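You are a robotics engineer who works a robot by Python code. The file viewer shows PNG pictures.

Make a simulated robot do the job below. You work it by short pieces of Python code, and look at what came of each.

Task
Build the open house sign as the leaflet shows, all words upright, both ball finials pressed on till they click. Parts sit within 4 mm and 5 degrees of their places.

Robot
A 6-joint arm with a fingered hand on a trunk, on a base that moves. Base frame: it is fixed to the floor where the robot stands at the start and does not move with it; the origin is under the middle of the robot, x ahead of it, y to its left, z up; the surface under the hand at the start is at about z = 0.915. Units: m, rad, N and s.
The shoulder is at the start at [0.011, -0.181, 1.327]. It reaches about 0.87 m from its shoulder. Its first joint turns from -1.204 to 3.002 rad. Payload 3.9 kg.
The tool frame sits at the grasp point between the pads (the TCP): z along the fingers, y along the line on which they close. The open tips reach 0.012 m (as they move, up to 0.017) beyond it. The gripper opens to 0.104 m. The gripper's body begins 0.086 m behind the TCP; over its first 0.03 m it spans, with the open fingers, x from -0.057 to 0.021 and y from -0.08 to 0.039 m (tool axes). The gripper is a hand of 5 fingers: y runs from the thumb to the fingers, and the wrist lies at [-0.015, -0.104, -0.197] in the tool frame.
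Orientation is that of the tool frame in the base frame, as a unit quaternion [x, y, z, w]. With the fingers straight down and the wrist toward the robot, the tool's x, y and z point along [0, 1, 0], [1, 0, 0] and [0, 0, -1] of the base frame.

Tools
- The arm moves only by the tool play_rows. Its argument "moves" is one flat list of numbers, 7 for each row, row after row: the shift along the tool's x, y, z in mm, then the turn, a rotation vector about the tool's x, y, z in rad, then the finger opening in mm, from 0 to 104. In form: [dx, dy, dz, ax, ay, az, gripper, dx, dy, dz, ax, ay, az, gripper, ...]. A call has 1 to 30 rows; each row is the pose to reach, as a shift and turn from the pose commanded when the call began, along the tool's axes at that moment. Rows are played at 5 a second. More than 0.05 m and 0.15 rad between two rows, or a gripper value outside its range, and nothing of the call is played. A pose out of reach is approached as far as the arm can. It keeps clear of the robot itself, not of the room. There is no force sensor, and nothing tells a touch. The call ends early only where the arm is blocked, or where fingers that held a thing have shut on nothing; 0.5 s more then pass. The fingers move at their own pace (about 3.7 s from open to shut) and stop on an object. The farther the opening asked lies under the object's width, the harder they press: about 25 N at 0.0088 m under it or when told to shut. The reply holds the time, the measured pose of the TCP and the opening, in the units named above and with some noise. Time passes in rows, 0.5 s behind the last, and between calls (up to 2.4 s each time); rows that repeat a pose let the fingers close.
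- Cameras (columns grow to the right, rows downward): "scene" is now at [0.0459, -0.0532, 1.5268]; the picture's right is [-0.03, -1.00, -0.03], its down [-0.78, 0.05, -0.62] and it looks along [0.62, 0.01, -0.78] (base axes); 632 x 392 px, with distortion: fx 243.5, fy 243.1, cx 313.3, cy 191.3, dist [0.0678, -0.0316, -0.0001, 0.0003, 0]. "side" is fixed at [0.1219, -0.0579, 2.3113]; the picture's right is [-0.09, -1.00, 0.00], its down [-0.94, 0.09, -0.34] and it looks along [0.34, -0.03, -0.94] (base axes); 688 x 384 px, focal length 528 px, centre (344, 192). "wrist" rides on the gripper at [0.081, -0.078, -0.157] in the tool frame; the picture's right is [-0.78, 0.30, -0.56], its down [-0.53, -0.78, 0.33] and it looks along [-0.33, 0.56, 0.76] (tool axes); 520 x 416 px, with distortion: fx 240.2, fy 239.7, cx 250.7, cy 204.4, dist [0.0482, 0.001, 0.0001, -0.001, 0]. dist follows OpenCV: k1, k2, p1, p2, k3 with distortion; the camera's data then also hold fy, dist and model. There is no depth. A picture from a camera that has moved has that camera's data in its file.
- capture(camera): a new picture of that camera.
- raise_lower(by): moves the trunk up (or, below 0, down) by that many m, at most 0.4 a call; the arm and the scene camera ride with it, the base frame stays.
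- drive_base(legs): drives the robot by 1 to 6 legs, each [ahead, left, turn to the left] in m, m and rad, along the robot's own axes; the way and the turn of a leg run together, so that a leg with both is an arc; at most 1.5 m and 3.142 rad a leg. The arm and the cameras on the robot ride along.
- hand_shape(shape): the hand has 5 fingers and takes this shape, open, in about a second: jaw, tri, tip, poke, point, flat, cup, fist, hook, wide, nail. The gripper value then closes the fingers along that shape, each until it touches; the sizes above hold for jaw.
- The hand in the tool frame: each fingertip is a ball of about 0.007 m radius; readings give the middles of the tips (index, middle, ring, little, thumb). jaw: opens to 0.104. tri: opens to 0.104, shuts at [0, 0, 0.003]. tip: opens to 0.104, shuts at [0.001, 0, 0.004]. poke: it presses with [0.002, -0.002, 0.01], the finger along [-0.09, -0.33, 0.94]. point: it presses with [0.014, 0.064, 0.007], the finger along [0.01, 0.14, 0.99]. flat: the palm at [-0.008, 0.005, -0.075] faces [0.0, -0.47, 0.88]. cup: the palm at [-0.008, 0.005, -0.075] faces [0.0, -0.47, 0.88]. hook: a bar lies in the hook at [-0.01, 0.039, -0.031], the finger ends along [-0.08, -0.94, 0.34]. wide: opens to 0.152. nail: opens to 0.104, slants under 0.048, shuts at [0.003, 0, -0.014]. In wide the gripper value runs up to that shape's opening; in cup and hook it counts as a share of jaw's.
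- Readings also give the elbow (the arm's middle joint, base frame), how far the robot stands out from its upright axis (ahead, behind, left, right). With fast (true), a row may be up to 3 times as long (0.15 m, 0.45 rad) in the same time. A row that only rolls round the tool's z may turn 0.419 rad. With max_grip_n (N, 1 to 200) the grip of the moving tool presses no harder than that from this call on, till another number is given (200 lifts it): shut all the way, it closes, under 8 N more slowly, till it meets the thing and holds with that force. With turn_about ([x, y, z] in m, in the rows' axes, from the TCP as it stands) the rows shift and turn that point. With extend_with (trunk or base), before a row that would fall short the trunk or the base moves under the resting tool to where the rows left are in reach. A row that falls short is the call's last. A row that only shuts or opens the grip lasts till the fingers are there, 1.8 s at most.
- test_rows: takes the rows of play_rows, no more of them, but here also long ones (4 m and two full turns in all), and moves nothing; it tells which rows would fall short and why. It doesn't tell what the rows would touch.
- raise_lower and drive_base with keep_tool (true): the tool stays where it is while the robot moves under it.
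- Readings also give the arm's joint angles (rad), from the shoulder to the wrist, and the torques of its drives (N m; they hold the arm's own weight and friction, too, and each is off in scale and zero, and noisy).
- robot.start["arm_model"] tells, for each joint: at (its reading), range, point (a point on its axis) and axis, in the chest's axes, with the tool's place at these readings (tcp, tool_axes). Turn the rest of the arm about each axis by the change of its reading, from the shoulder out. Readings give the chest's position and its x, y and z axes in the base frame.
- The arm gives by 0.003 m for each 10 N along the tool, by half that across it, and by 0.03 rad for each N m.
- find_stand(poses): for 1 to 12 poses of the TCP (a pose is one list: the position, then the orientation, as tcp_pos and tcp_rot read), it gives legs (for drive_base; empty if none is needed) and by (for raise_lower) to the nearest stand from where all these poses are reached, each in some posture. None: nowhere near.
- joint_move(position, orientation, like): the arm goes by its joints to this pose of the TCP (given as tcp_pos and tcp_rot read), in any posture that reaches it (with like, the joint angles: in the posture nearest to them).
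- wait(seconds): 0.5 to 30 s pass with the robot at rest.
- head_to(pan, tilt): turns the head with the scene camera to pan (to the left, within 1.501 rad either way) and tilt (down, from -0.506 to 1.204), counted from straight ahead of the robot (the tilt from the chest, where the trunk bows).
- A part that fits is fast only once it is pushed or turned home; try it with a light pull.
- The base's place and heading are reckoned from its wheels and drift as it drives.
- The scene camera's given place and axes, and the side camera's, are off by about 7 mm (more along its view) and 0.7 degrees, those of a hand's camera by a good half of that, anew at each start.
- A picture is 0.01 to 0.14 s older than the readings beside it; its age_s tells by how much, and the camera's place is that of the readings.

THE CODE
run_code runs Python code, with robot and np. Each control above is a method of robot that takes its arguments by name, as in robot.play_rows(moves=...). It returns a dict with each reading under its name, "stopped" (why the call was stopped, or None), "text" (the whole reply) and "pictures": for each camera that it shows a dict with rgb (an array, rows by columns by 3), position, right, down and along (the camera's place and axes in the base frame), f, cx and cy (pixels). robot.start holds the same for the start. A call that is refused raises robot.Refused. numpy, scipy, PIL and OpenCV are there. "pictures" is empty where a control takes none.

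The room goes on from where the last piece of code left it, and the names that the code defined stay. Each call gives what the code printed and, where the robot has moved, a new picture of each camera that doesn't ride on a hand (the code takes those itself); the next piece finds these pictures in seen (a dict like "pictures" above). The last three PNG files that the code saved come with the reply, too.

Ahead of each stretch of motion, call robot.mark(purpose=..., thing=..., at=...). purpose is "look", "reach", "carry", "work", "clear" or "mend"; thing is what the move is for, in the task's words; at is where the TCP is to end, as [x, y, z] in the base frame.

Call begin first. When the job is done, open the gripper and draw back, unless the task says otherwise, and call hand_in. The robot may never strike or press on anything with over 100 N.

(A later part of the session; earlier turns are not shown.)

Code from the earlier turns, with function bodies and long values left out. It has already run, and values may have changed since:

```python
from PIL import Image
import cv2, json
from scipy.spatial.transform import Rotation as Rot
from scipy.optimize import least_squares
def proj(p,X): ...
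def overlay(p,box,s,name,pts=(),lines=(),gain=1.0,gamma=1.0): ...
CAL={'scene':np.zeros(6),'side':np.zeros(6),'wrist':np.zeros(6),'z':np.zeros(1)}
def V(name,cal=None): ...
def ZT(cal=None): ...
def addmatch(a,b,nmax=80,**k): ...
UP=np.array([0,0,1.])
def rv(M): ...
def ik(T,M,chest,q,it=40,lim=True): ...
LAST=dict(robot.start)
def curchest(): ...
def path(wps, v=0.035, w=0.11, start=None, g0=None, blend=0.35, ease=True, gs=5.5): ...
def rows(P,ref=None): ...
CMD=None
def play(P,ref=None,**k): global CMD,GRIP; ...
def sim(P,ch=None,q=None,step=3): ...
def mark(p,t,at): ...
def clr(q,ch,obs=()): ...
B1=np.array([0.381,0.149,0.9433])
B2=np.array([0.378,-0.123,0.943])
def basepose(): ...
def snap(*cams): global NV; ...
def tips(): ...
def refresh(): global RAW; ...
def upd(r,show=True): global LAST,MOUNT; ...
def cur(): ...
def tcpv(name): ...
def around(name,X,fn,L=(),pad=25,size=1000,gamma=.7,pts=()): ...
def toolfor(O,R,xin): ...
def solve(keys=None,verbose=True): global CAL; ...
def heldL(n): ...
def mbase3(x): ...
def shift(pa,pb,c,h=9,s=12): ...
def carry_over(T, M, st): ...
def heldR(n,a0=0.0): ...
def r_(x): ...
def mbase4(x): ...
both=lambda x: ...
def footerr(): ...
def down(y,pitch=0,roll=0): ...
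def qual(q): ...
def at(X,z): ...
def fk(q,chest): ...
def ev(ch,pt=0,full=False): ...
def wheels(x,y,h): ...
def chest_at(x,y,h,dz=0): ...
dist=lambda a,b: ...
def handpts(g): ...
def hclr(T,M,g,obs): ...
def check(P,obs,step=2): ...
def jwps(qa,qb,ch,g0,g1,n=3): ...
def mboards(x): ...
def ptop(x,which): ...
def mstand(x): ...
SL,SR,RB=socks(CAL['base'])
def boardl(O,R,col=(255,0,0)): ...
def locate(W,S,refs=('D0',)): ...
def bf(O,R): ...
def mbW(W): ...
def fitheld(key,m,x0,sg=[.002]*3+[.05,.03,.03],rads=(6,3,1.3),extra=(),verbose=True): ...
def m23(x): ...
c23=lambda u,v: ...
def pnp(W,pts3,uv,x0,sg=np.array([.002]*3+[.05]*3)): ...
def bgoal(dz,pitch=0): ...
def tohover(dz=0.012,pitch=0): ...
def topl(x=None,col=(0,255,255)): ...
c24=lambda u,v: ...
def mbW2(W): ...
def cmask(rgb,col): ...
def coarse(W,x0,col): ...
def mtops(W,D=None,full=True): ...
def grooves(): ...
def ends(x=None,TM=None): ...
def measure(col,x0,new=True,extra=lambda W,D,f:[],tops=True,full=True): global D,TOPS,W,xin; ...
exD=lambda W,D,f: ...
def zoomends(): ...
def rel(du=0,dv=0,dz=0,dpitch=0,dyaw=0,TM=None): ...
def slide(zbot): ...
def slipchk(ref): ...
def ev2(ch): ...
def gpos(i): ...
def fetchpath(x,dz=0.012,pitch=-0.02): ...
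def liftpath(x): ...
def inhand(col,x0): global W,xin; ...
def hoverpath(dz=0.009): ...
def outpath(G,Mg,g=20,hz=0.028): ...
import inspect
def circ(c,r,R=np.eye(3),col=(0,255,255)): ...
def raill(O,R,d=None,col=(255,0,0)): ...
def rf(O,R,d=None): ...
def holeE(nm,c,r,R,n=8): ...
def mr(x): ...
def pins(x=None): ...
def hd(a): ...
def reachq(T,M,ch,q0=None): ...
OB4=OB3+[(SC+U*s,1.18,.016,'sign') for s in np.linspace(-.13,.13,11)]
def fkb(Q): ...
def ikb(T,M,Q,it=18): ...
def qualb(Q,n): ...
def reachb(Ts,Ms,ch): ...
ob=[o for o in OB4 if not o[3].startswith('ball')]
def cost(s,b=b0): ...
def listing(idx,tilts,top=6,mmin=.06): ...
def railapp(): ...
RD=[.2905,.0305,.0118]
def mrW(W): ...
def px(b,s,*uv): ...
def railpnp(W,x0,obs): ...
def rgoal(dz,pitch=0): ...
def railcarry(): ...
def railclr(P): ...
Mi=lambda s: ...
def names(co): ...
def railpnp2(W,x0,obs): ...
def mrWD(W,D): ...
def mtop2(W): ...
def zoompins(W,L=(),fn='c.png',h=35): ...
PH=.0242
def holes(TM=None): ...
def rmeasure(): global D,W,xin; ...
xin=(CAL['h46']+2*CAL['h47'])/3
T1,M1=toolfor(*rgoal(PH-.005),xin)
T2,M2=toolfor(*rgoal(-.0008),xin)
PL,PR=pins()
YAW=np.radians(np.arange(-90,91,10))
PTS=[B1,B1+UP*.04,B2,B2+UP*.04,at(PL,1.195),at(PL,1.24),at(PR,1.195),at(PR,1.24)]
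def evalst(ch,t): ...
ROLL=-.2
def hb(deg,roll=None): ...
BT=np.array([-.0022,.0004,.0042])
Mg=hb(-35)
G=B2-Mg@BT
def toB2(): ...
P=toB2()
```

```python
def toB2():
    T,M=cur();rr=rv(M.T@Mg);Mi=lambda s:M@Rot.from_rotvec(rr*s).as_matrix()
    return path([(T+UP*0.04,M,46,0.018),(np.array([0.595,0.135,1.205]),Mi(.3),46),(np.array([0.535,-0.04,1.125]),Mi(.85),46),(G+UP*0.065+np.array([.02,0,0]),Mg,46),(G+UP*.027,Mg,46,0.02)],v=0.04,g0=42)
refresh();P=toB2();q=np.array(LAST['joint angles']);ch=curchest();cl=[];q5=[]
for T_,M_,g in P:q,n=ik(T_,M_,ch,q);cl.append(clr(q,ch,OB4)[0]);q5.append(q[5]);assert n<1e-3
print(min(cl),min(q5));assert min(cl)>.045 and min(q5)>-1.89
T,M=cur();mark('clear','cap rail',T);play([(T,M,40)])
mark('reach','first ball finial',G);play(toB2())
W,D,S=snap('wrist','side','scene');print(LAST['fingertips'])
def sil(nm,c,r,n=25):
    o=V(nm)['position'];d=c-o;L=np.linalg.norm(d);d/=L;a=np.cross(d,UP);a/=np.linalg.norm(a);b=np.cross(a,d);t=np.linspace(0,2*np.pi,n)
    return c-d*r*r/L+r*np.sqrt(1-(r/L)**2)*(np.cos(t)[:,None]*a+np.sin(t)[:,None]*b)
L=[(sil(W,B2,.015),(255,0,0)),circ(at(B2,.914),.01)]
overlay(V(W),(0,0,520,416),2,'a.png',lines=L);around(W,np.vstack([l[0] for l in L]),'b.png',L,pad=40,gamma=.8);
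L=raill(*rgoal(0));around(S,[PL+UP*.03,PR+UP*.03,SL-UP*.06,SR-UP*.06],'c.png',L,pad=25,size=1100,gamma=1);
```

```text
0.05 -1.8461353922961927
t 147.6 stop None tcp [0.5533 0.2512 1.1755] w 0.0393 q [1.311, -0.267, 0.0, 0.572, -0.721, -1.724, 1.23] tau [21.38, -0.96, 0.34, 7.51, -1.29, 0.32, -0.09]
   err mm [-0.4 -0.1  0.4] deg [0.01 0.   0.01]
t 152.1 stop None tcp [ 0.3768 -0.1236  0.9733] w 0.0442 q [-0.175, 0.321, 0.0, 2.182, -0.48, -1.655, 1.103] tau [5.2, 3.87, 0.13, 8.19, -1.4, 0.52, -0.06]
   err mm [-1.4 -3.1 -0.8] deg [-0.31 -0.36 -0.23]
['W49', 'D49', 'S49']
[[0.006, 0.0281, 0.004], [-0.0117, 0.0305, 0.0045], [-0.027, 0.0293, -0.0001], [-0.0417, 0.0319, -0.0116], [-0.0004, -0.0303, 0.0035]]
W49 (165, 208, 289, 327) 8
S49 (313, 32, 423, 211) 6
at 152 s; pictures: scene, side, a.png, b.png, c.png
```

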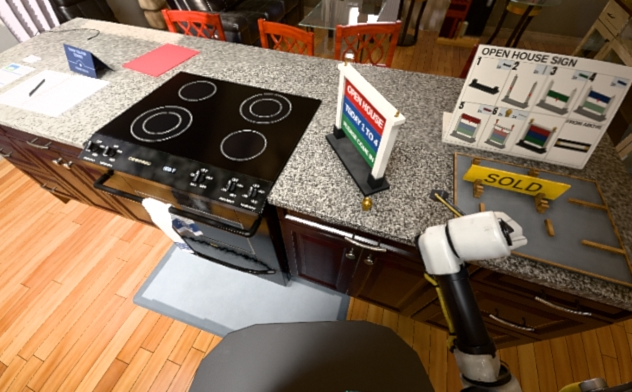

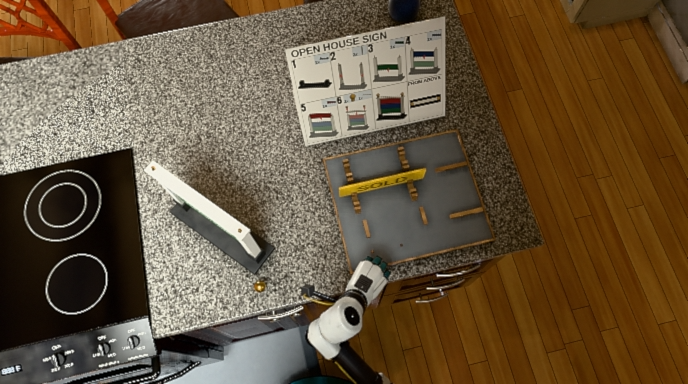

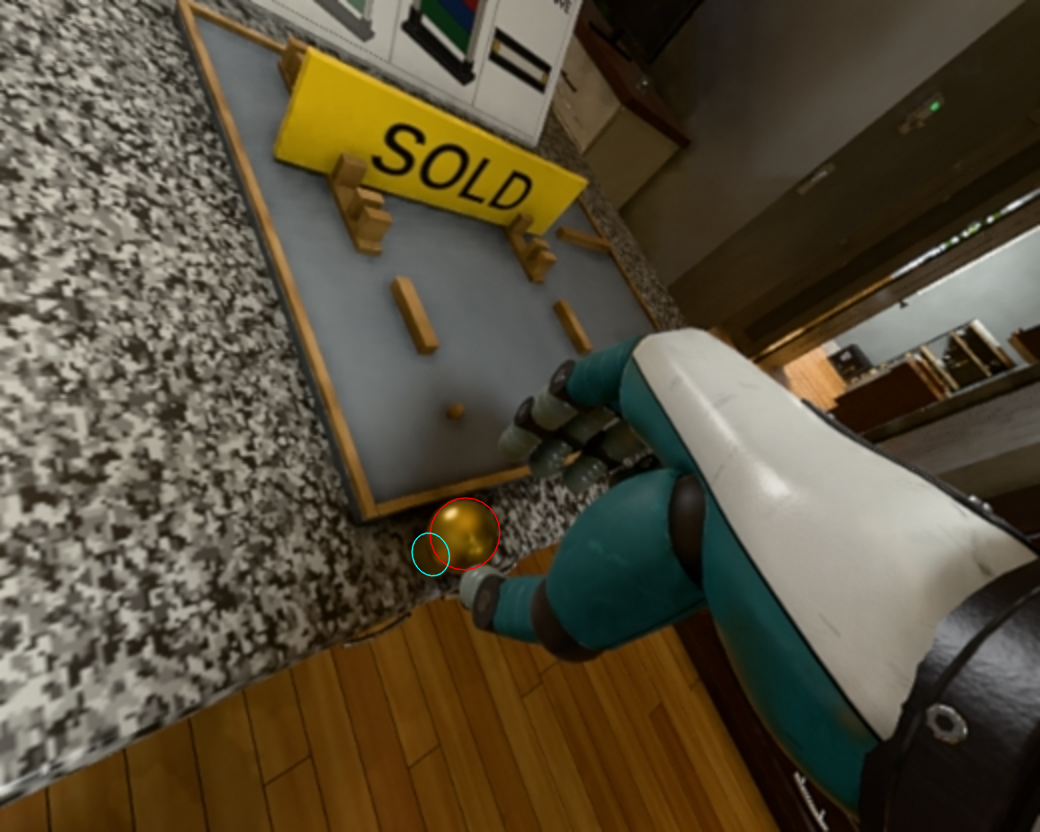

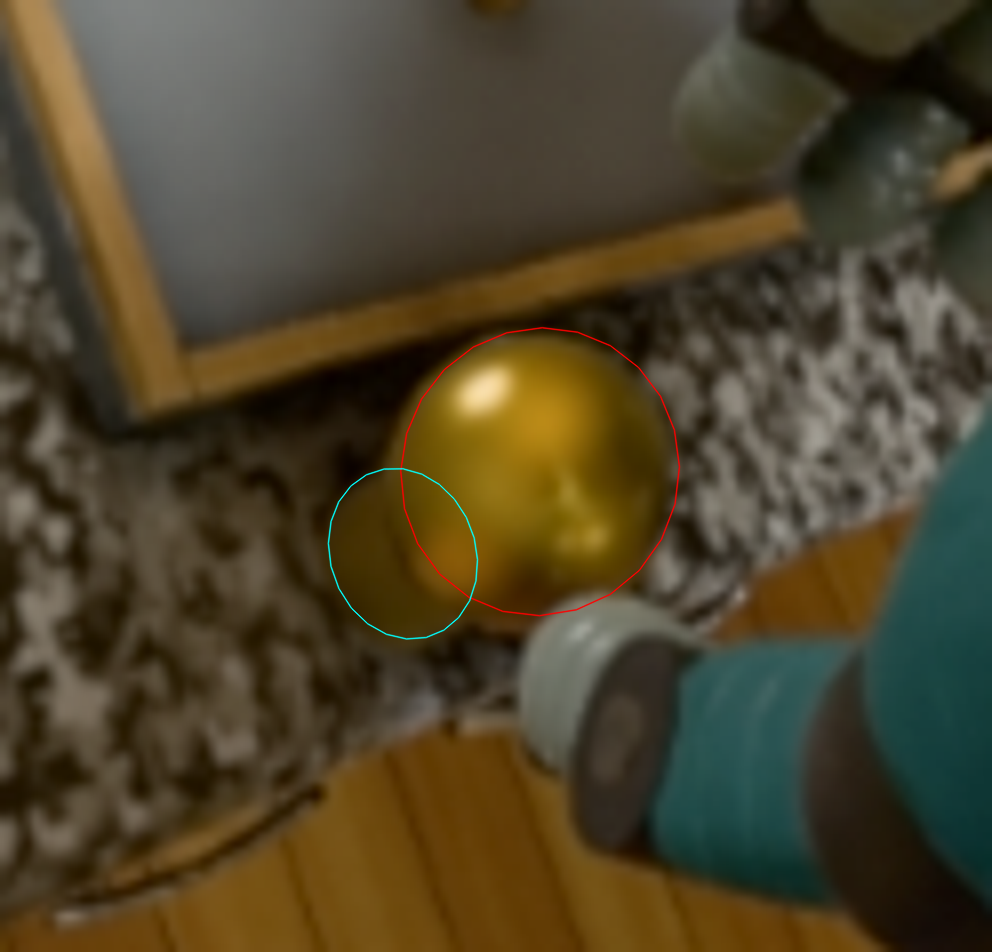

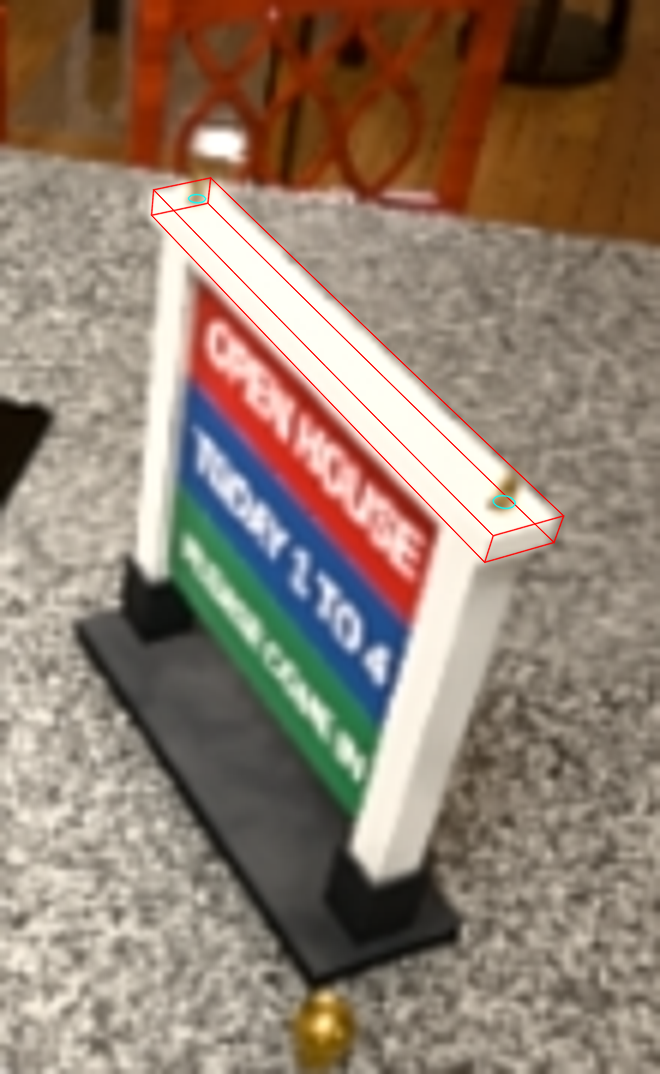

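```python
addmatch(W,'D0',60,h=20,step=22,srch=8);addmatch(W,'W44',60,h=20,step=22,srch=8);addmatch('W44','D0',60,h=20,step=22,srch=8);solve(['v_'+W,'v_W44'],False);print(CAL['v_'+W]*1000)
_gold={}
def goldim(nm):
    if nm not in _gold:
        a=cv2.GaussianBlur(V(nm)['rgb'].astype(np.float32),(0,0),.4);_gold[nm]=a
    return _gold[nm]
def ringobs(nm,X,rad=2.0,mask=None,cen=None,minc=3):
    # edge points near the projected curve X (open polyline of many points)
    p=V(nm);u=proj(p,X);t=np.gradient(u,axis=0);t/=np.linalg.norm(t,axis=1,keepdims=True);nn=np.c_[-t[:,1],t[:,0]]
    o=np.arange(-rad-.75,rad+.76,.125);prof=0
    for dt in(-.7,0,.7):
        pp=u[:,None]+nn[:,None]*o[None,:,None]+dt*t[:,None];prof=prof+cv2.remap(goldim(nm),pp[...,0].astype(np.float32),pp[...,1].astype(np.float32),cv2.INTER_CUBIC)/3
    ch_=prof[...,0]*.6+prof[...,1]*.4-prof[...,2]*1.25   # goldness
    sgn=np.sign(((u-(u.mean(0) if cen is None else cen))*nn).sum(1))[:,None]
    gr=-(ch_[:,8:]-ch_[:,:-8])*sgn;oo=o[4:-4];k=gr.argmax(1);H,W_=p['rgb'].shape[:2]
    ok=(k>0)&(k<len(oo)-1)&(gr.max(1)>minc)&(u[:,0]>3)&(u[:,1]>3)&(u[:,0]<W_-4)&(u[:,1]<H-4)
    if mask is not None: ok&=mask
    return u+nn*oo[k][:,None],nn,ok
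def fitballs(sets,x0):
    x=np.array(x0,float)
    for rad in(3,2,1.5):
        O=[(i,nm,ringobs(nm,sil(nm,np.r_[x[2*i:2*i+2],x[4]],x[5],41)[:-1],rad)) for i,s_ in enumerate(sets) for nm in s_];vs={nm:V(nm) for i,nm,o in O}
        def r_(x,sp=False):
            out=[((proj(vs[nm],sil(nm,np.r_[x[2*i:2*i+2],x[4]],x[5],41)[:-1])-u)*nn).sum(1)*ok/.4 for i,nm,(u,nn,ok) in O];return out if sp else np.concatenate(out)
        x=least_squares(r_,x,loss='soft_l1',x_scale=.001).x
    print(np.round(x,4),[(o[1],int(o[2][2].sum()),round(float(r.std()*.4),2)) for o,r in zip(O,r_(x,True))]);return x
xb=fitballs([['W18','W7','W36','W24','D44'],['W49','W6','W12','D44']],[*B1[:2],*B2[:2],.943,.015])
B1=np.r_[xb[:2],xb[4]];B2=np.r_[xb[2:4],xb[4]];ims=[]
for nm,B in(('W18',B1),('W7',B1),('W36',B1),('W49',B2),('W6',B2),('W12',B2)):
    p=V(nm);h=int(.04/((B-p['position'])@p['along'])*240);u=proj(p,B-UP*.008)[0].astype(int)
    ims.append(cv2.resize(overlay(p,(u[0]-h,u[1]-h,u[0]+h,u[1]+h),max(1,round(230/h)),None,lines=[(sil(nm,B,xb[5]),(255,0,0)),circ(at(B,.914),.01)],gamma=.7),(460,460)))
Image.fromarray(np.vstack([np.hstack(ims[:3]),np.hstack(ims[3:])])).save('a.png');print(ZT())
```

```text
W49 D0 60 shift [0.0117 0.8832] [0.2412 0.3217]
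W49 W44 27 shift [0.9622 1.037 ] [0.2246 0.4856]
W44 D0 65 shift [-0.9318 -0.4771] [0.3866 0.26  ]
[-0.3448 -0.0322 -0.464   0.2081 -0.682  -0.0499]
[ 0.3815  0.1495  0.3776 -0.1215  0.9426  0.0145] [('W18', 22, 0.51), ('W7', 40, 0.42), ('W36', 38, 0.53), ('W24', 40, 0.54), ('D44', 37, 0.33), ('W49', 36, 0.76), ('W6', 32, 0.29), ('W12', 29, 0.3), ('D44', 34, 0.19)]
0.9141717506699656
at 152 s; pictures: a.png
```

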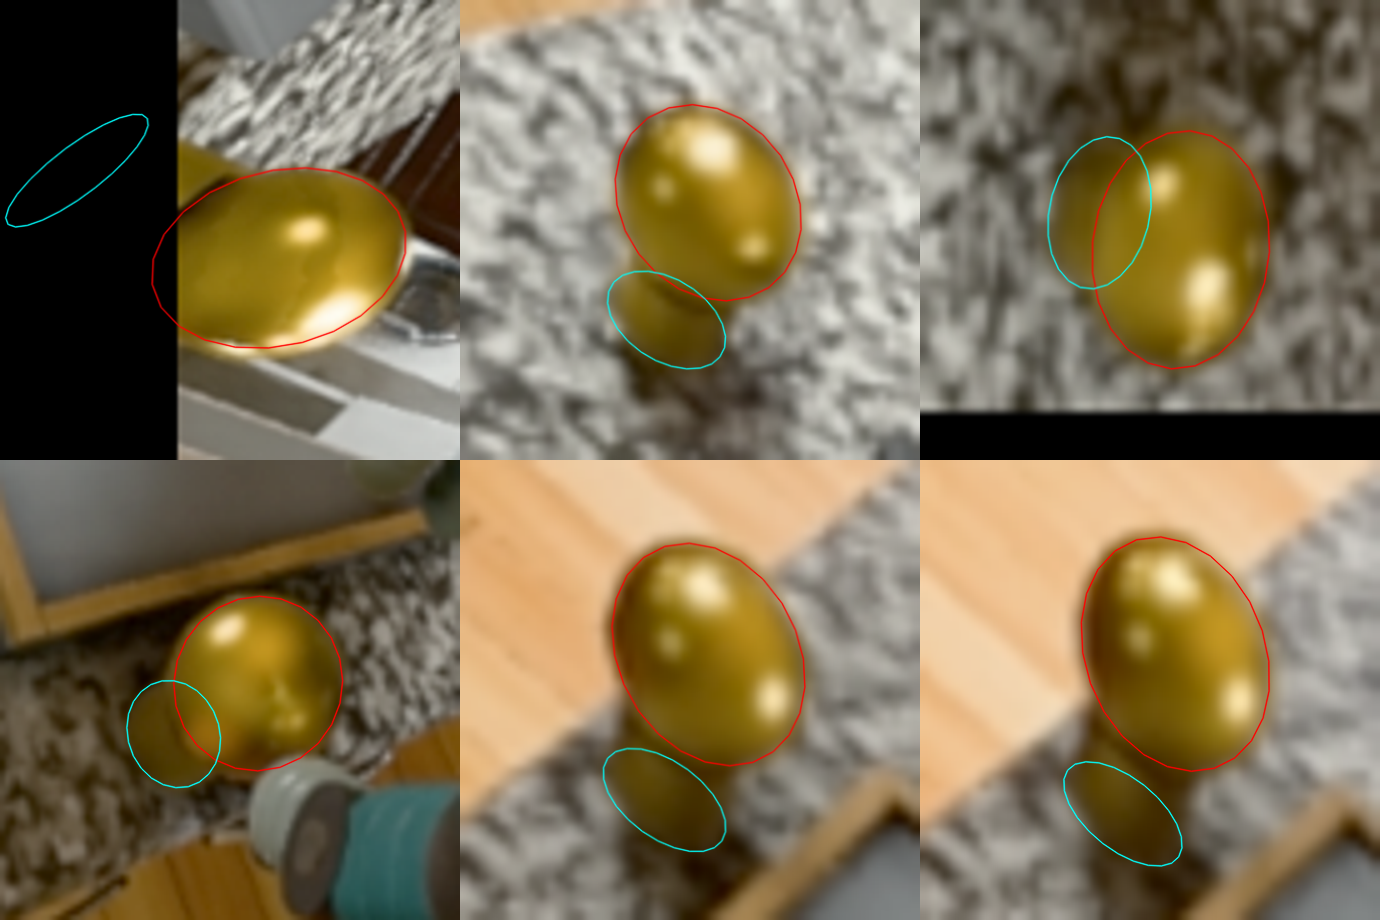

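```python
FH=.0285;BR=.015;CR=.0097
refresh();G=B2-Mg@BT+UP*.0003
mark('reach','first ball finial',G);play(path([(G+UP*.018,Mg,44,.01),(G,Mg,38,.009)]))
W,=snap('wrist');T,M=cur();tp=np.array(LAST['fingertips']);print('ball in tool',(B2-T)@M,'\n',tp,np.linalg.norm(tips()-B2,axis=1))
L=[(sil(W,B2,BR),(255,0,0)),circ(B2-UP*FH,CR)]+[(sil(W,t_,.007),(0,255,0)) for t_ in tips()[[0,1,4]]]
around(W,np.vstack([l[0] for l in L]),'a.png',L,pad=25,gamma=.7);
```

```text
t 154.0 stop None tcp [ 0.3804 -0.1143  0.9458] w 0.0392 q [-0.187, 0.271, 0.0, 2.112, -0.511, -1.567, 1.119] tau [4.99, 3.81, 0.7, 7.8, -1.3, 0.52, -0.04]
   err mm [ 2.5  4.7 -1.2] deg [ 0.27 -0.07  0.36]
['W50']
ball in tool [-0.0075  0.0012  0.0034] 
 [[ 0.0064  0.0259  0.0036]
 [-0.0109  0.0261  0.0038]
 [-0.0268  0.0269  0.0001]
 [-0.0414  0.0285 -0.012 ]
 [ 0.0006 -0.027   0.0028]] [0.0283 0.0251 0.0323 0.0461 0.0294]
W50 (205, 191, 303, 323) 7
at 154 s; pictures: scene, side, a.png
```

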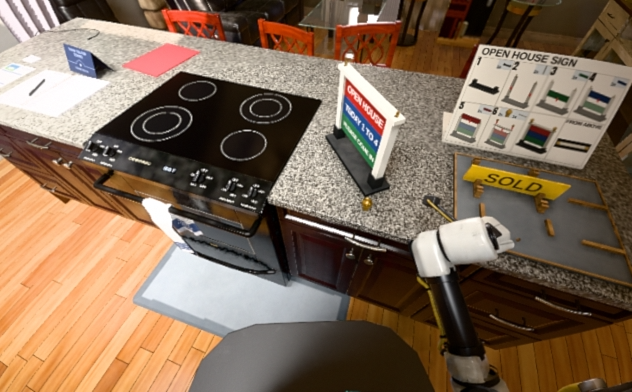

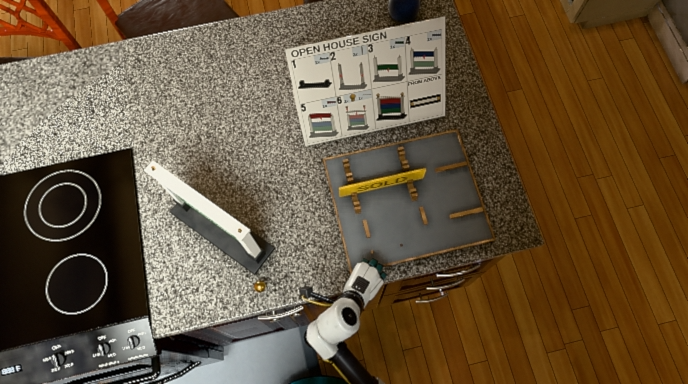

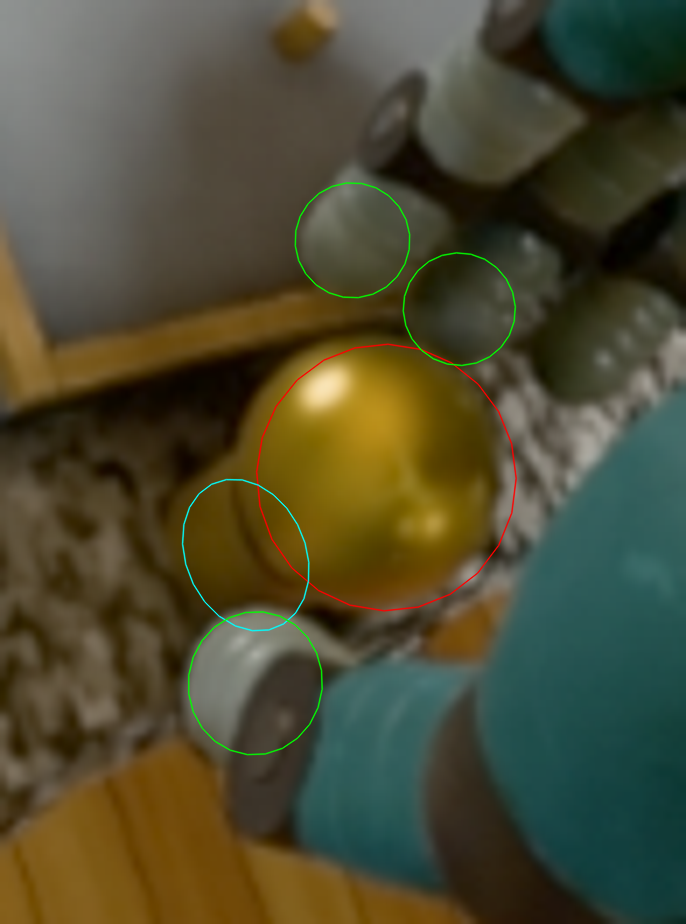

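```python
refresh();print(cur()[0],tcpv(W)[0],CMD[0]);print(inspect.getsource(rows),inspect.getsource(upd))
W,=snap('wrist');addmatch(W,'W49',60,h=16,step=16,srch=8);addmatch(W,'D0',60,h=20,step=22,srch=8);solve(['v_'+W],False);print(CAL['v_'+W]*1000)
def ballfit(nm,c0,sz=.0005,rads=(3.5,2,1.5),r=.0146):
    c=np.array(c0,float);p=V(nm)
    for rad in rads:
        X=sil(nm,c,r,61)[:-1];u,nn,ok=ringobs(nm,X,rad)
        ub=proj(p,c-UP*FH)[0]-proj(p,c)[0];ub/=np.linalg.norm(ub);dd=u-proj(p,c)[0];dd/=np.linalg.norm(dd,axis=1,keepdims=True);ok=ok&(dd@ub<.6)
        c=least_squares(lambda c:np.r_[((proj(p,sil(nm,c,r,61)[:-1])-u)*nn).sum(1)*ok/.6,(c[2]-c0[2])/sz],c,loss='soft_l1',x_scale=.001).x
    return c
def camtool(nm):
    # tool pose consistent with the solved view
    p=V(nm);v=CAL['v_'+nm].copy();CAL['v_'+nm]=0*v;p0=V(nm);CAL['v_'+nm]=v
    A=np.array([p[k] for k in('right','down','along')]).T;A0=np.array([p0[k] for k in('right','down','along')]).T;R=A@A0.T;T,M=tcpv(nm)
    return p['position']+R@(T-p0['position']),R@M
c=ballfit(W,B2);T,M=camtool(W);print(c,B2,T,cur()[0],'ball in tool',(c-T)@M)
tw=T+np.array(LAST['fingertips'])@M.T
L=[(sil(W,c,BR),(255,0,0)),circ(c-UP*FH,CR)]+[(sil(W,t_,.007),(0,255,0)) for t_ in tw[[0,1,4]]]
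around(W,np.vstack([l[0] for l in L]),'a.png',L,pad=25,gamma=.7);
```

```text
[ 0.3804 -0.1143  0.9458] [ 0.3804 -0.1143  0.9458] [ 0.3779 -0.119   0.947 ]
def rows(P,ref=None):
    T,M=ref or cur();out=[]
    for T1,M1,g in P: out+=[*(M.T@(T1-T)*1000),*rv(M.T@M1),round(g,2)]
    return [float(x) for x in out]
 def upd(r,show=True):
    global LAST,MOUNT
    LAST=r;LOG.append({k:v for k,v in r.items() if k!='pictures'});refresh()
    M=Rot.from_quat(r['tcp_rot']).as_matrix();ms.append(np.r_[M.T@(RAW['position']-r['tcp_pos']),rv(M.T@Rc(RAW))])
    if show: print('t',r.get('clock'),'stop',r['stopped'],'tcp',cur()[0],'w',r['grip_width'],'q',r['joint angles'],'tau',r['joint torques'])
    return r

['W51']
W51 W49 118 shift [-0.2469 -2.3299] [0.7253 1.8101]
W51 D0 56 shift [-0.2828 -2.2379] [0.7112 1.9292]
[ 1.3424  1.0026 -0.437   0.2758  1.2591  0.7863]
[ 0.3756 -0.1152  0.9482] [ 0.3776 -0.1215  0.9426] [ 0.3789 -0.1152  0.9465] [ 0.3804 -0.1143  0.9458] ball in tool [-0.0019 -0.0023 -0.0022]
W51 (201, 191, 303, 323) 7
at 154 s; pictures: a.png
```

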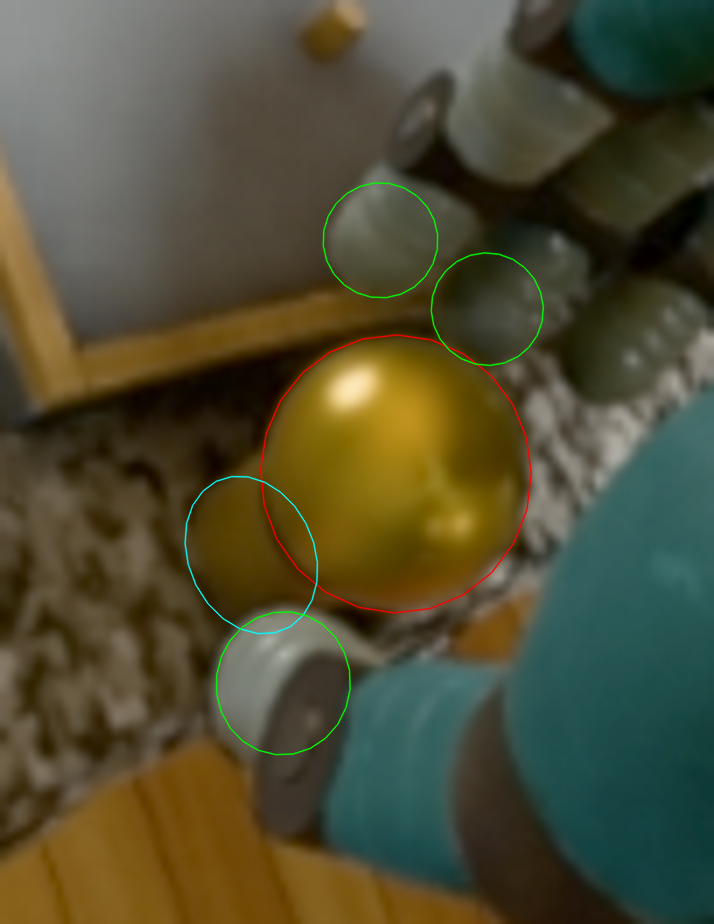

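```python
def ballray(nm,c0,rads=(3.5,2,1.5),dn=None):
    p=V(nm);x=np.r_[c0[:2],.015];dn=-UP if dn is None else dn
    for rad in rads:
        c=np.r_[x[:2],c0[2]];u,nn,ok=ringobs(nm,sil(nm,c,x[2],61)[:-1],rad)
        ub=proj(p,c+dn*FH)[0]-proj(p,c)[0];ub/=np.linalg.norm(ub);dd=u-proj(p,c)[0];dd/=np.linalg.norm(dd,axis=1,keepdims=True);ok=ok&(dd@ub<.65)
        x=least_squares(lambda x:((proj(p,sil(nm,np.r_[x[:2],c0[2]],x[2],61)[:-1])-u)*nn).sum(1)*ok/.5,x,loss='soft_l1',x_scale=.001).x
    return np.r_[x[:2],c0[2]],x[2]
for nm in('W49',W):
    c,r=ballray(nm,B2);T,M=camtool(nm);print(nm,c,r,'ball in tool',(c-T)@M)
L=[(sil(W,c,r),(255,0,0)),circ(c-UP*FH,CR)]
around(W,np.vstack([l[0] for l in L]),'a.png',L,pad=15,gamma=.55);
for k in('v_W44','v_W46','v_W47','v_W48','v_W49','v_W51'):
    nm=k[2:];print(nm,np.round((camtool(nm)[0]-tcpv(nm)[0])*1000,1))
```

```text
W49 [ 0.3769 -0.1204  0.9426] 0.015405668187428138 ball in tool [ 0.0022 -0.0078  0.0297]
W51 [ 0.3771 -0.1203  0.9426] 0.015356472957051476 ball in tool [-0.0053  0.0007  0.0041]
W51 (212, 223, 290, 295) 12
W44 [-0.7 -0.2 -0. ]
W46 [-0.9  1.3  0.1]
W47 [-0.1  1.1 -0.5]
W48 [-0.7  1.8 -0. ]
W49 [0.  0.7 0. ]
W51 [-1.5 -0.9  0.7]
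at 154 s; pictures: a.png
```

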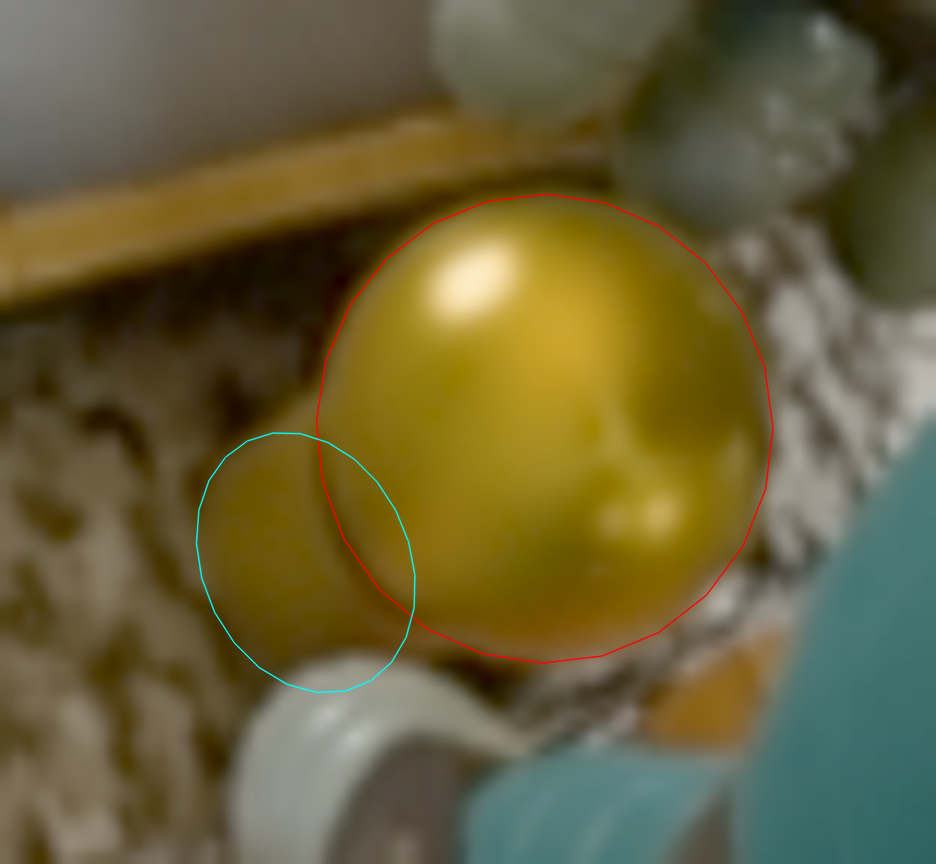

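```python
refresh();B2=c.copy();BR=.0153;T,M=cur();G=T+M@[-.003,.0004,0]
mark('reach','first ball finial',G);play([(T+(G-T)*.6,M,36),(G,M,34)])
W,=snap('wrist');c,r=ballray(W,B2);T,M=camtool(W);print(c,r,'ball in tool',(c-T)@M,LAST['fingertips']);tw=T+np.array(LAST['fingertips'])@M.T;print(np.linalg.norm(tw-c,axis=1))
L=[(sil(W,c,r),(255,0,0)),circ(c-UP*FH,CR)]+[(sil(W,t_,.007),(0,255,0)) for t_ in tw[[0,1,4]]]
around(W,np.vstack([l[0] for l in L]),'a.png',L,pad=15,gamma=.6);
```

```text
t 154.9 stop None tcp [ 0.3774 -0.1199  0.9469] w 0.0323 q [-0.201, 0.288, 0.0, 2.122, -0.497, -1.571, 1.131] tau [5.41, 4.4, -0.28, 7.18, -1.35, 0.48, -0.19]
   err mm [-1.6 -2.9  1.1] deg [-0.06  0.05 -0.09]
['W52']
[ 0.378  -0.1221  0.9426] 0.015395649883263146 ball in tool [-0.0015  0.0009  0.0046] [[0.006, 0.0217, 0.0034], [-0.0115, 0.0232, 0.0044], [-0.0274, 0.0234, -0.0007], [-0.0412, 0.0271, -0.0121], [0.0, -0.0198, 0.0018]]
[0.0222 0.0245 0.0347 0.0504 0.0209]
W52 (209, 205, 292, 303) 10
at 155 s; pictures: scene, side, a.png
```

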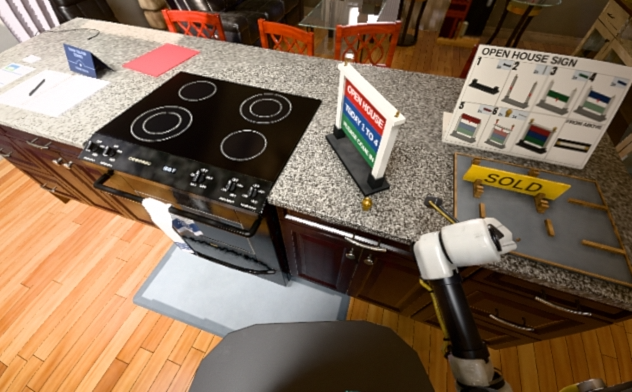

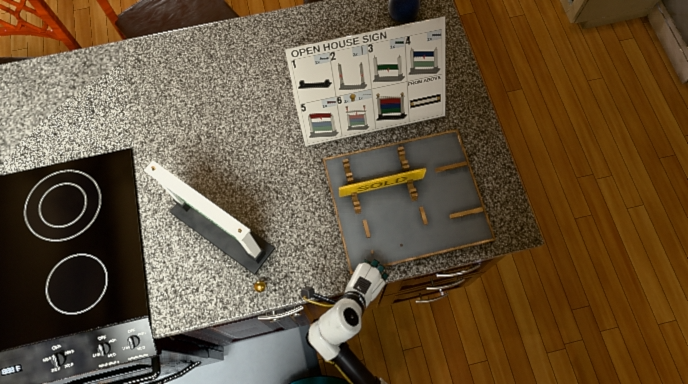

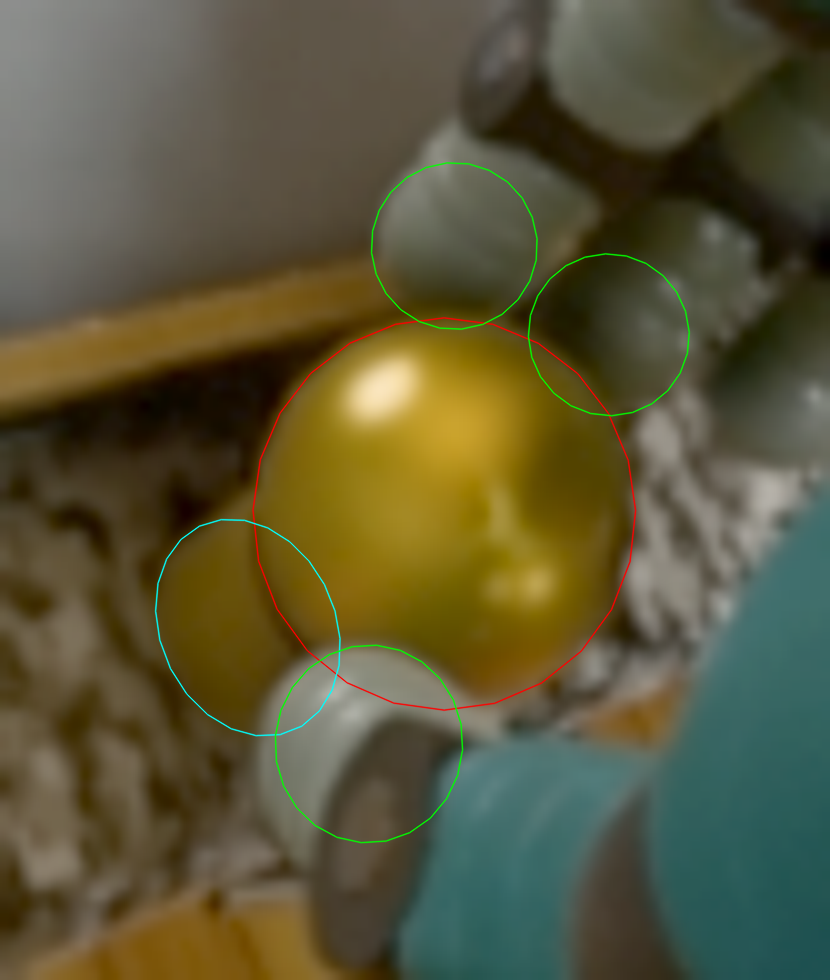

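```python
refresh();T,M=cur();mark('reach','first ball finial',T);play([(T,M,18)],max_grip_n=12)
def look(c0,fn='a.png'):
    global W,c,r
    W,=snap('wrist');c,r=ballray(W,c0);T,M=camtool(W);print(c,r,'ball in tool',(c-T)@M,LAST['fingertips']);tw=T+np.array(LAST['fingertips'])@M.T;print(np.linalg.norm(tw-c,axis=1))
    L=[(sil(W,c,r),(255,0,0)),circ(c-UP*FH,CR)]+[(sil(W,t_,.007),(0,255,0)) for t_ in tw[[0,1,4]]]
    around(W,np.vstack([l[0] for l in L]),fn,L,pad=15,gamma=.6)
look(B2)
```

```text
t 156.0 stop None tcp [ 0.3774 -0.1208  0.9491] w 0.0233 q [-0.202, 0.29, 0.0, 2.126, -0.497, -1.573, 1.131] tau [4.53, 4.95, 0.33, 7.31, -1.32, 0.52, -0.13]
   err mm [ 0.  -0.9  2.2] deg [-0.03 -0.13  0.09]
['W53']
[ 0.3791 -0.1256  0.9426] 0.01570635457653542 ball in tool [-0.003   0.0028  0.0072] [[0.006, 0.0199, 0.0035], [-0.0125, 0.0197, 0.0041], [-0.0277, 0.014, 0.0003], [-0.0431, 0.017, -0.0117], [-0.0004, -0.0176, 0.0021]]
[0.0197 0.0196 0.028  0.0465 0.0212]
W53 (209, 207, 292, 301) 10
at 156 s; pictures: scene, side, a.png
```

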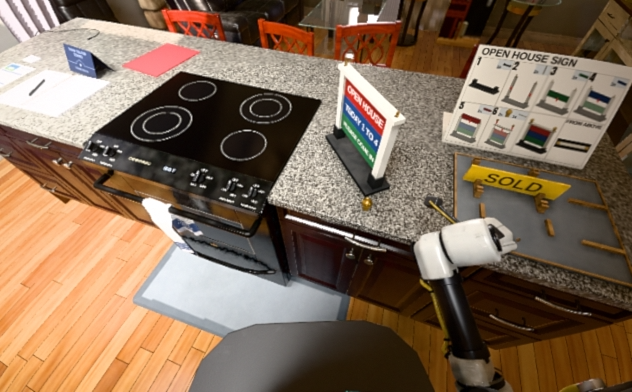

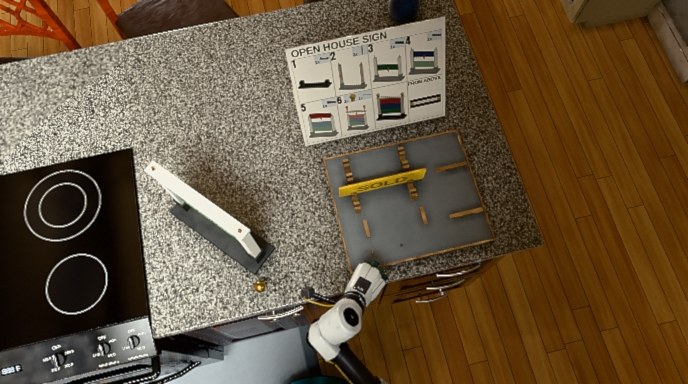

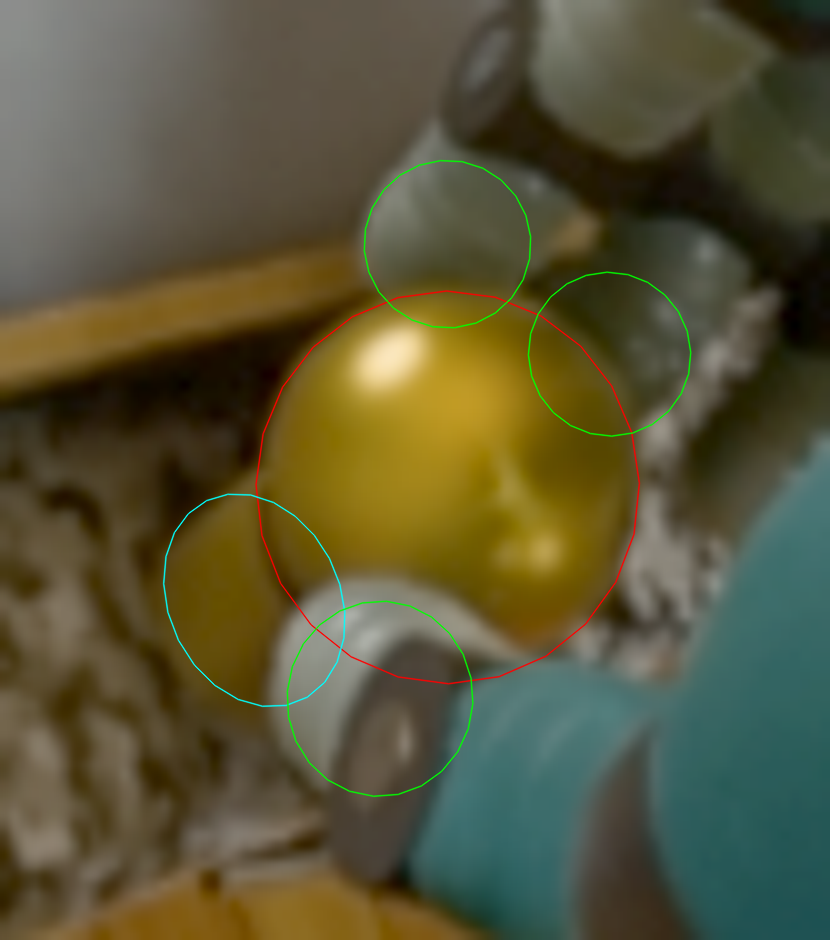

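```python
b0=basepose();ST2=(b0[0],b0[1],.70);ch2=chest_at(*ST2);ch=curchest();refresh();T,M=cur()
Ta=np.array([0.54,-0.06,1.10]);Ma=hb(-10)
P1=path([(T+UP*.02,M,18,.008),(T+np.array([.03,.01,.07]),M,18,.025),(Ta,Ma,18)],v=.036)
check(P1,OB4,3);q=sim(P1,step=99)
T2,M2=fk(q,ch2)[:2];print('after turn',T2,clr(q,ch2,OB4),hclr(T2,M2,30,OB4))
for yaw in(20,30,40):
    Mp=hb(yaw);Gp=PL+UP*(RD[2]+FH)-Mp@BT
    for dz in(-.015,.04):
        qq,n=reachq(Gp+UP*dz,Mp,ch2,q);print(yaw,dz,np.round(qq,2),n<1e-3,clr(qq,ch2,OB4),np.round(fk(qq,ch2)[2][3],2))
```

```text
0 [ 0.377 -0.121  0.951] [-0.2   0.3   0.    2.13 -0.49 -1.58  1.13]  (0.04, 'palm-ball2') (-0.007, 'ball2', 0)
3 [ 0.383 -0.119  0.978] [-0.15  0.32  0.    2.17 -0.46 -1.66  1.09]  (0.064, 'palm-ball2') (0.003, 'ball2', 16)
6 [ 0.43  -0.102  1.033] [ 0.07  0.38  0.    2.14 -0.36 -1.76  0.94]  (0.117, 'palm-ball2') (0.066, 'ball2', 16)
9 [ 0.513 -0.07   1.084] [ 0.33  0.45  0.    1.98 -0.12 -1.67  0.71]  (0.089, 'cam-postR') (0.086, 'postR', 22)
11 [ 0.54 -0.06  1.1 ] [ 0.43  0.46  0.    1.9  -0.05 -1.63  0.62]  (0.088, 'cam-postR') (0.085, 'postR', 22)
12 rows: every row is in reach

0 [ 0.377 -0.121  0.951] [-0.2   0.3   0.    2.13 -0.49 -1.58  1.13] m 0.38  elbow [-0.   -0.19  1.01]
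11 [ 0.54 -0.06  1.1 ] [ 0.43  0.46  0.    1.9  -0.05 -1.63  0.62] m 0.37  elbow [ 0.18 -0.14  1.07]
after turn [0.5499 0.0692 1.102 ] (0.024, 'cam-postR') (0.021, 'postR', 22)
20 -0.015 [ 1.26 -0.01  0.    0.74 -0.29 -1.2   0.35] True (0.048, 'palm-postL') [0.25 0.15 1.25]
20 0.04 [ 1.38 -0.01  0.    0.68 -0.29 -1.25  0.34] True (0.102, 'palm-postL') [0.26 0.15 1.29]
30 -0.015 [ 1.25  0.03  0.    0.8  -0.12 -1.21  0.15] True (0.048, 'palm-postL') [0.26 0.14 1.25]
30 0.04 [ 1.37  0.03  0.    0.74 -0.12 -1.26  0.14] True (0.102, 'palm-postL') [0.27 0.14 1.29]
40 -0.015 [ 1.26  0.07  0.    0.81  0.07 -1.22 -0.05] True (0.048, 'palm-postL') [0.27 0.13 1.25]
40 0.04 [ 1.38  0.07  0.    0.74  0.06 -1.27 -0.05] True (0.102, 'palm-postL') [0.27 0.13 1.29]
at 156 s; pictures: scene, side
```

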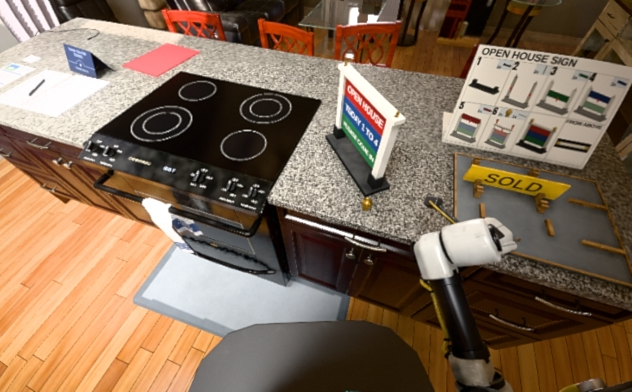

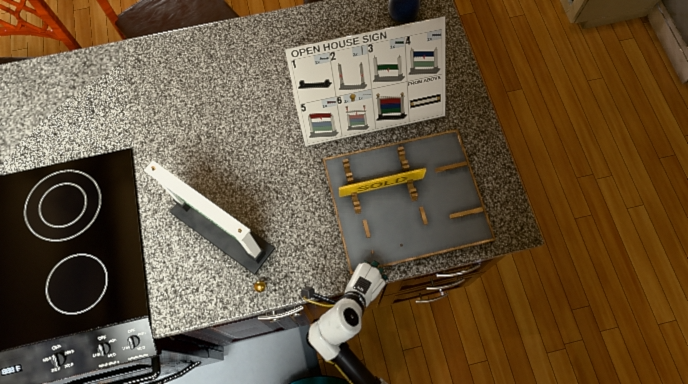

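```python
for Ta,yw in(((0.60,0.0,1.215),0),((0.60,0.0,1.235),-5),((0.62,0.03,1.235),0),((0.63,0.06,1.245),5)):
    Ta=np.array(Ta);Ma=hb(yw)
    P1=path([(T+UP*.02,M,18,.008),(T+np.array([.035,.005,.06]),M,18,.025),(np.array([0.53,-0.06,1.11]),hb(-18),18),(Ta,Ma,18)],v=.036)
    q=np.array(LAST['joint angles']);cl=[];qs=[];ok=True
    for T_,M_,g in P1:q,n=ik(T_,M_,ch,q);cl.append(clr(q,ch,ob));qs.append(q);ok&=n<1e-3
    print(Ta,ok,min(cl),np.round(np.min(qs,0),2),np.round(np.max(qs,0),2))
    print('   turn',min(clr(q,chest_at(b0[0],b0[1],h_),ob) for h_ in np.linspace(.5,.72,8)),fk(q,ch2)[0],hclr(*fk(q,ch2)[:2],30,ob),np.round(fk(q,ch2)[2][3],2))
```

```text
[0.6   0.    1.215] True (0.081, 'palm-counter') [-0.2   0.3   0.    1.61 -0.49 -1.75  0.31] [ 0.89  0.39  0.    2.17 -0.05 -1.58  1.13]
   turn (0.081, 'fore-postR') [0.5972 0.1397 1.2169] (0.075, 'postR', 18) [0.28 0.02 1.15]
[0.6   0.    1.235] True (0.081, 'cam-postR') [-0.2   0.28  0.    1.56 -0.49 -1.75  0.34] [ 0.95  0.39  0.    2.17 -0.16 -1.58  1.13]
   turn (0.078, 'fore0-postR') [0.5973 0.1397 1.2369] (0.084, 'sign', 16) [0.28 0.04 1.17]
[0.62  0.03  1.235] True (0.081, 'cam-postR') [-0.2   0.24  0.    1.45 -0.49 -1.75  0.28] [ 1.01  0.39  0.    2.17 -0.14 -1.58  1.13]
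   turn (0.071, 'fore0-postR') [0.6111 0.173  1.2369] (0.076, 'sign', 16) [0.28 0.06 1.18]
[0.63  0.06  1.245] True (0.08, 'cam-postR') [-0.2   0.2   0.    1.36 -0.49 -1.75  0.23] [ 1.07  0.39  0.    2.17 -0.12 -1.58  1.13]
   turn (0.073, 'fore0-postR') [0.6151 0.2044 1.2469] (0.071, 'sign', 16) [0.28 0.08 1.2 ]
at 156 s; pictures: none, as the robot has not moved
```

```python
refresh();T,M=cur();Mp=hb(30);Gp=PL+UP*(RD[2]+FH)-Mp@BT
mark('carry','first ball finial',Gp);play(path([(T+UP*.018,M,18,.007)]))
T,M=cur();look(T+M@BT)
```

```text
t 157.1 stop None tcp [ 0.3785 -0.1214  0.965 ] w 0.0224 q [-0.183, 0.316, 0.0, 2.162, -0.473, -1.625, 1.114] tau [5.68, 5.37, 0.6, 7.26, -1.3, 0.5, -0.06]
   err mm [ 1.1 -0.6 -2.1] deg [0.08 0.05 0.04]
['W54']
[ 0.3793 -0.125   0.9609] 0.014728576679044257 ball in tool [-0.0025  0.0019  0.0045] [[0.0053, 0.0191, 0.0037], [-0.0125, 0.0197, 0.0041], [-0.0277, 0.014, 0.0003], [-0.0426, 0.0146, -0.0118], [-0.0004, -0.0176, 0.0021]]
[0.0189 0.0204 0.0282 0.0451 0.0197]
W54 (210, 208, 292, 301) 10
at 157 s; pictures: scene, side, a.png
```

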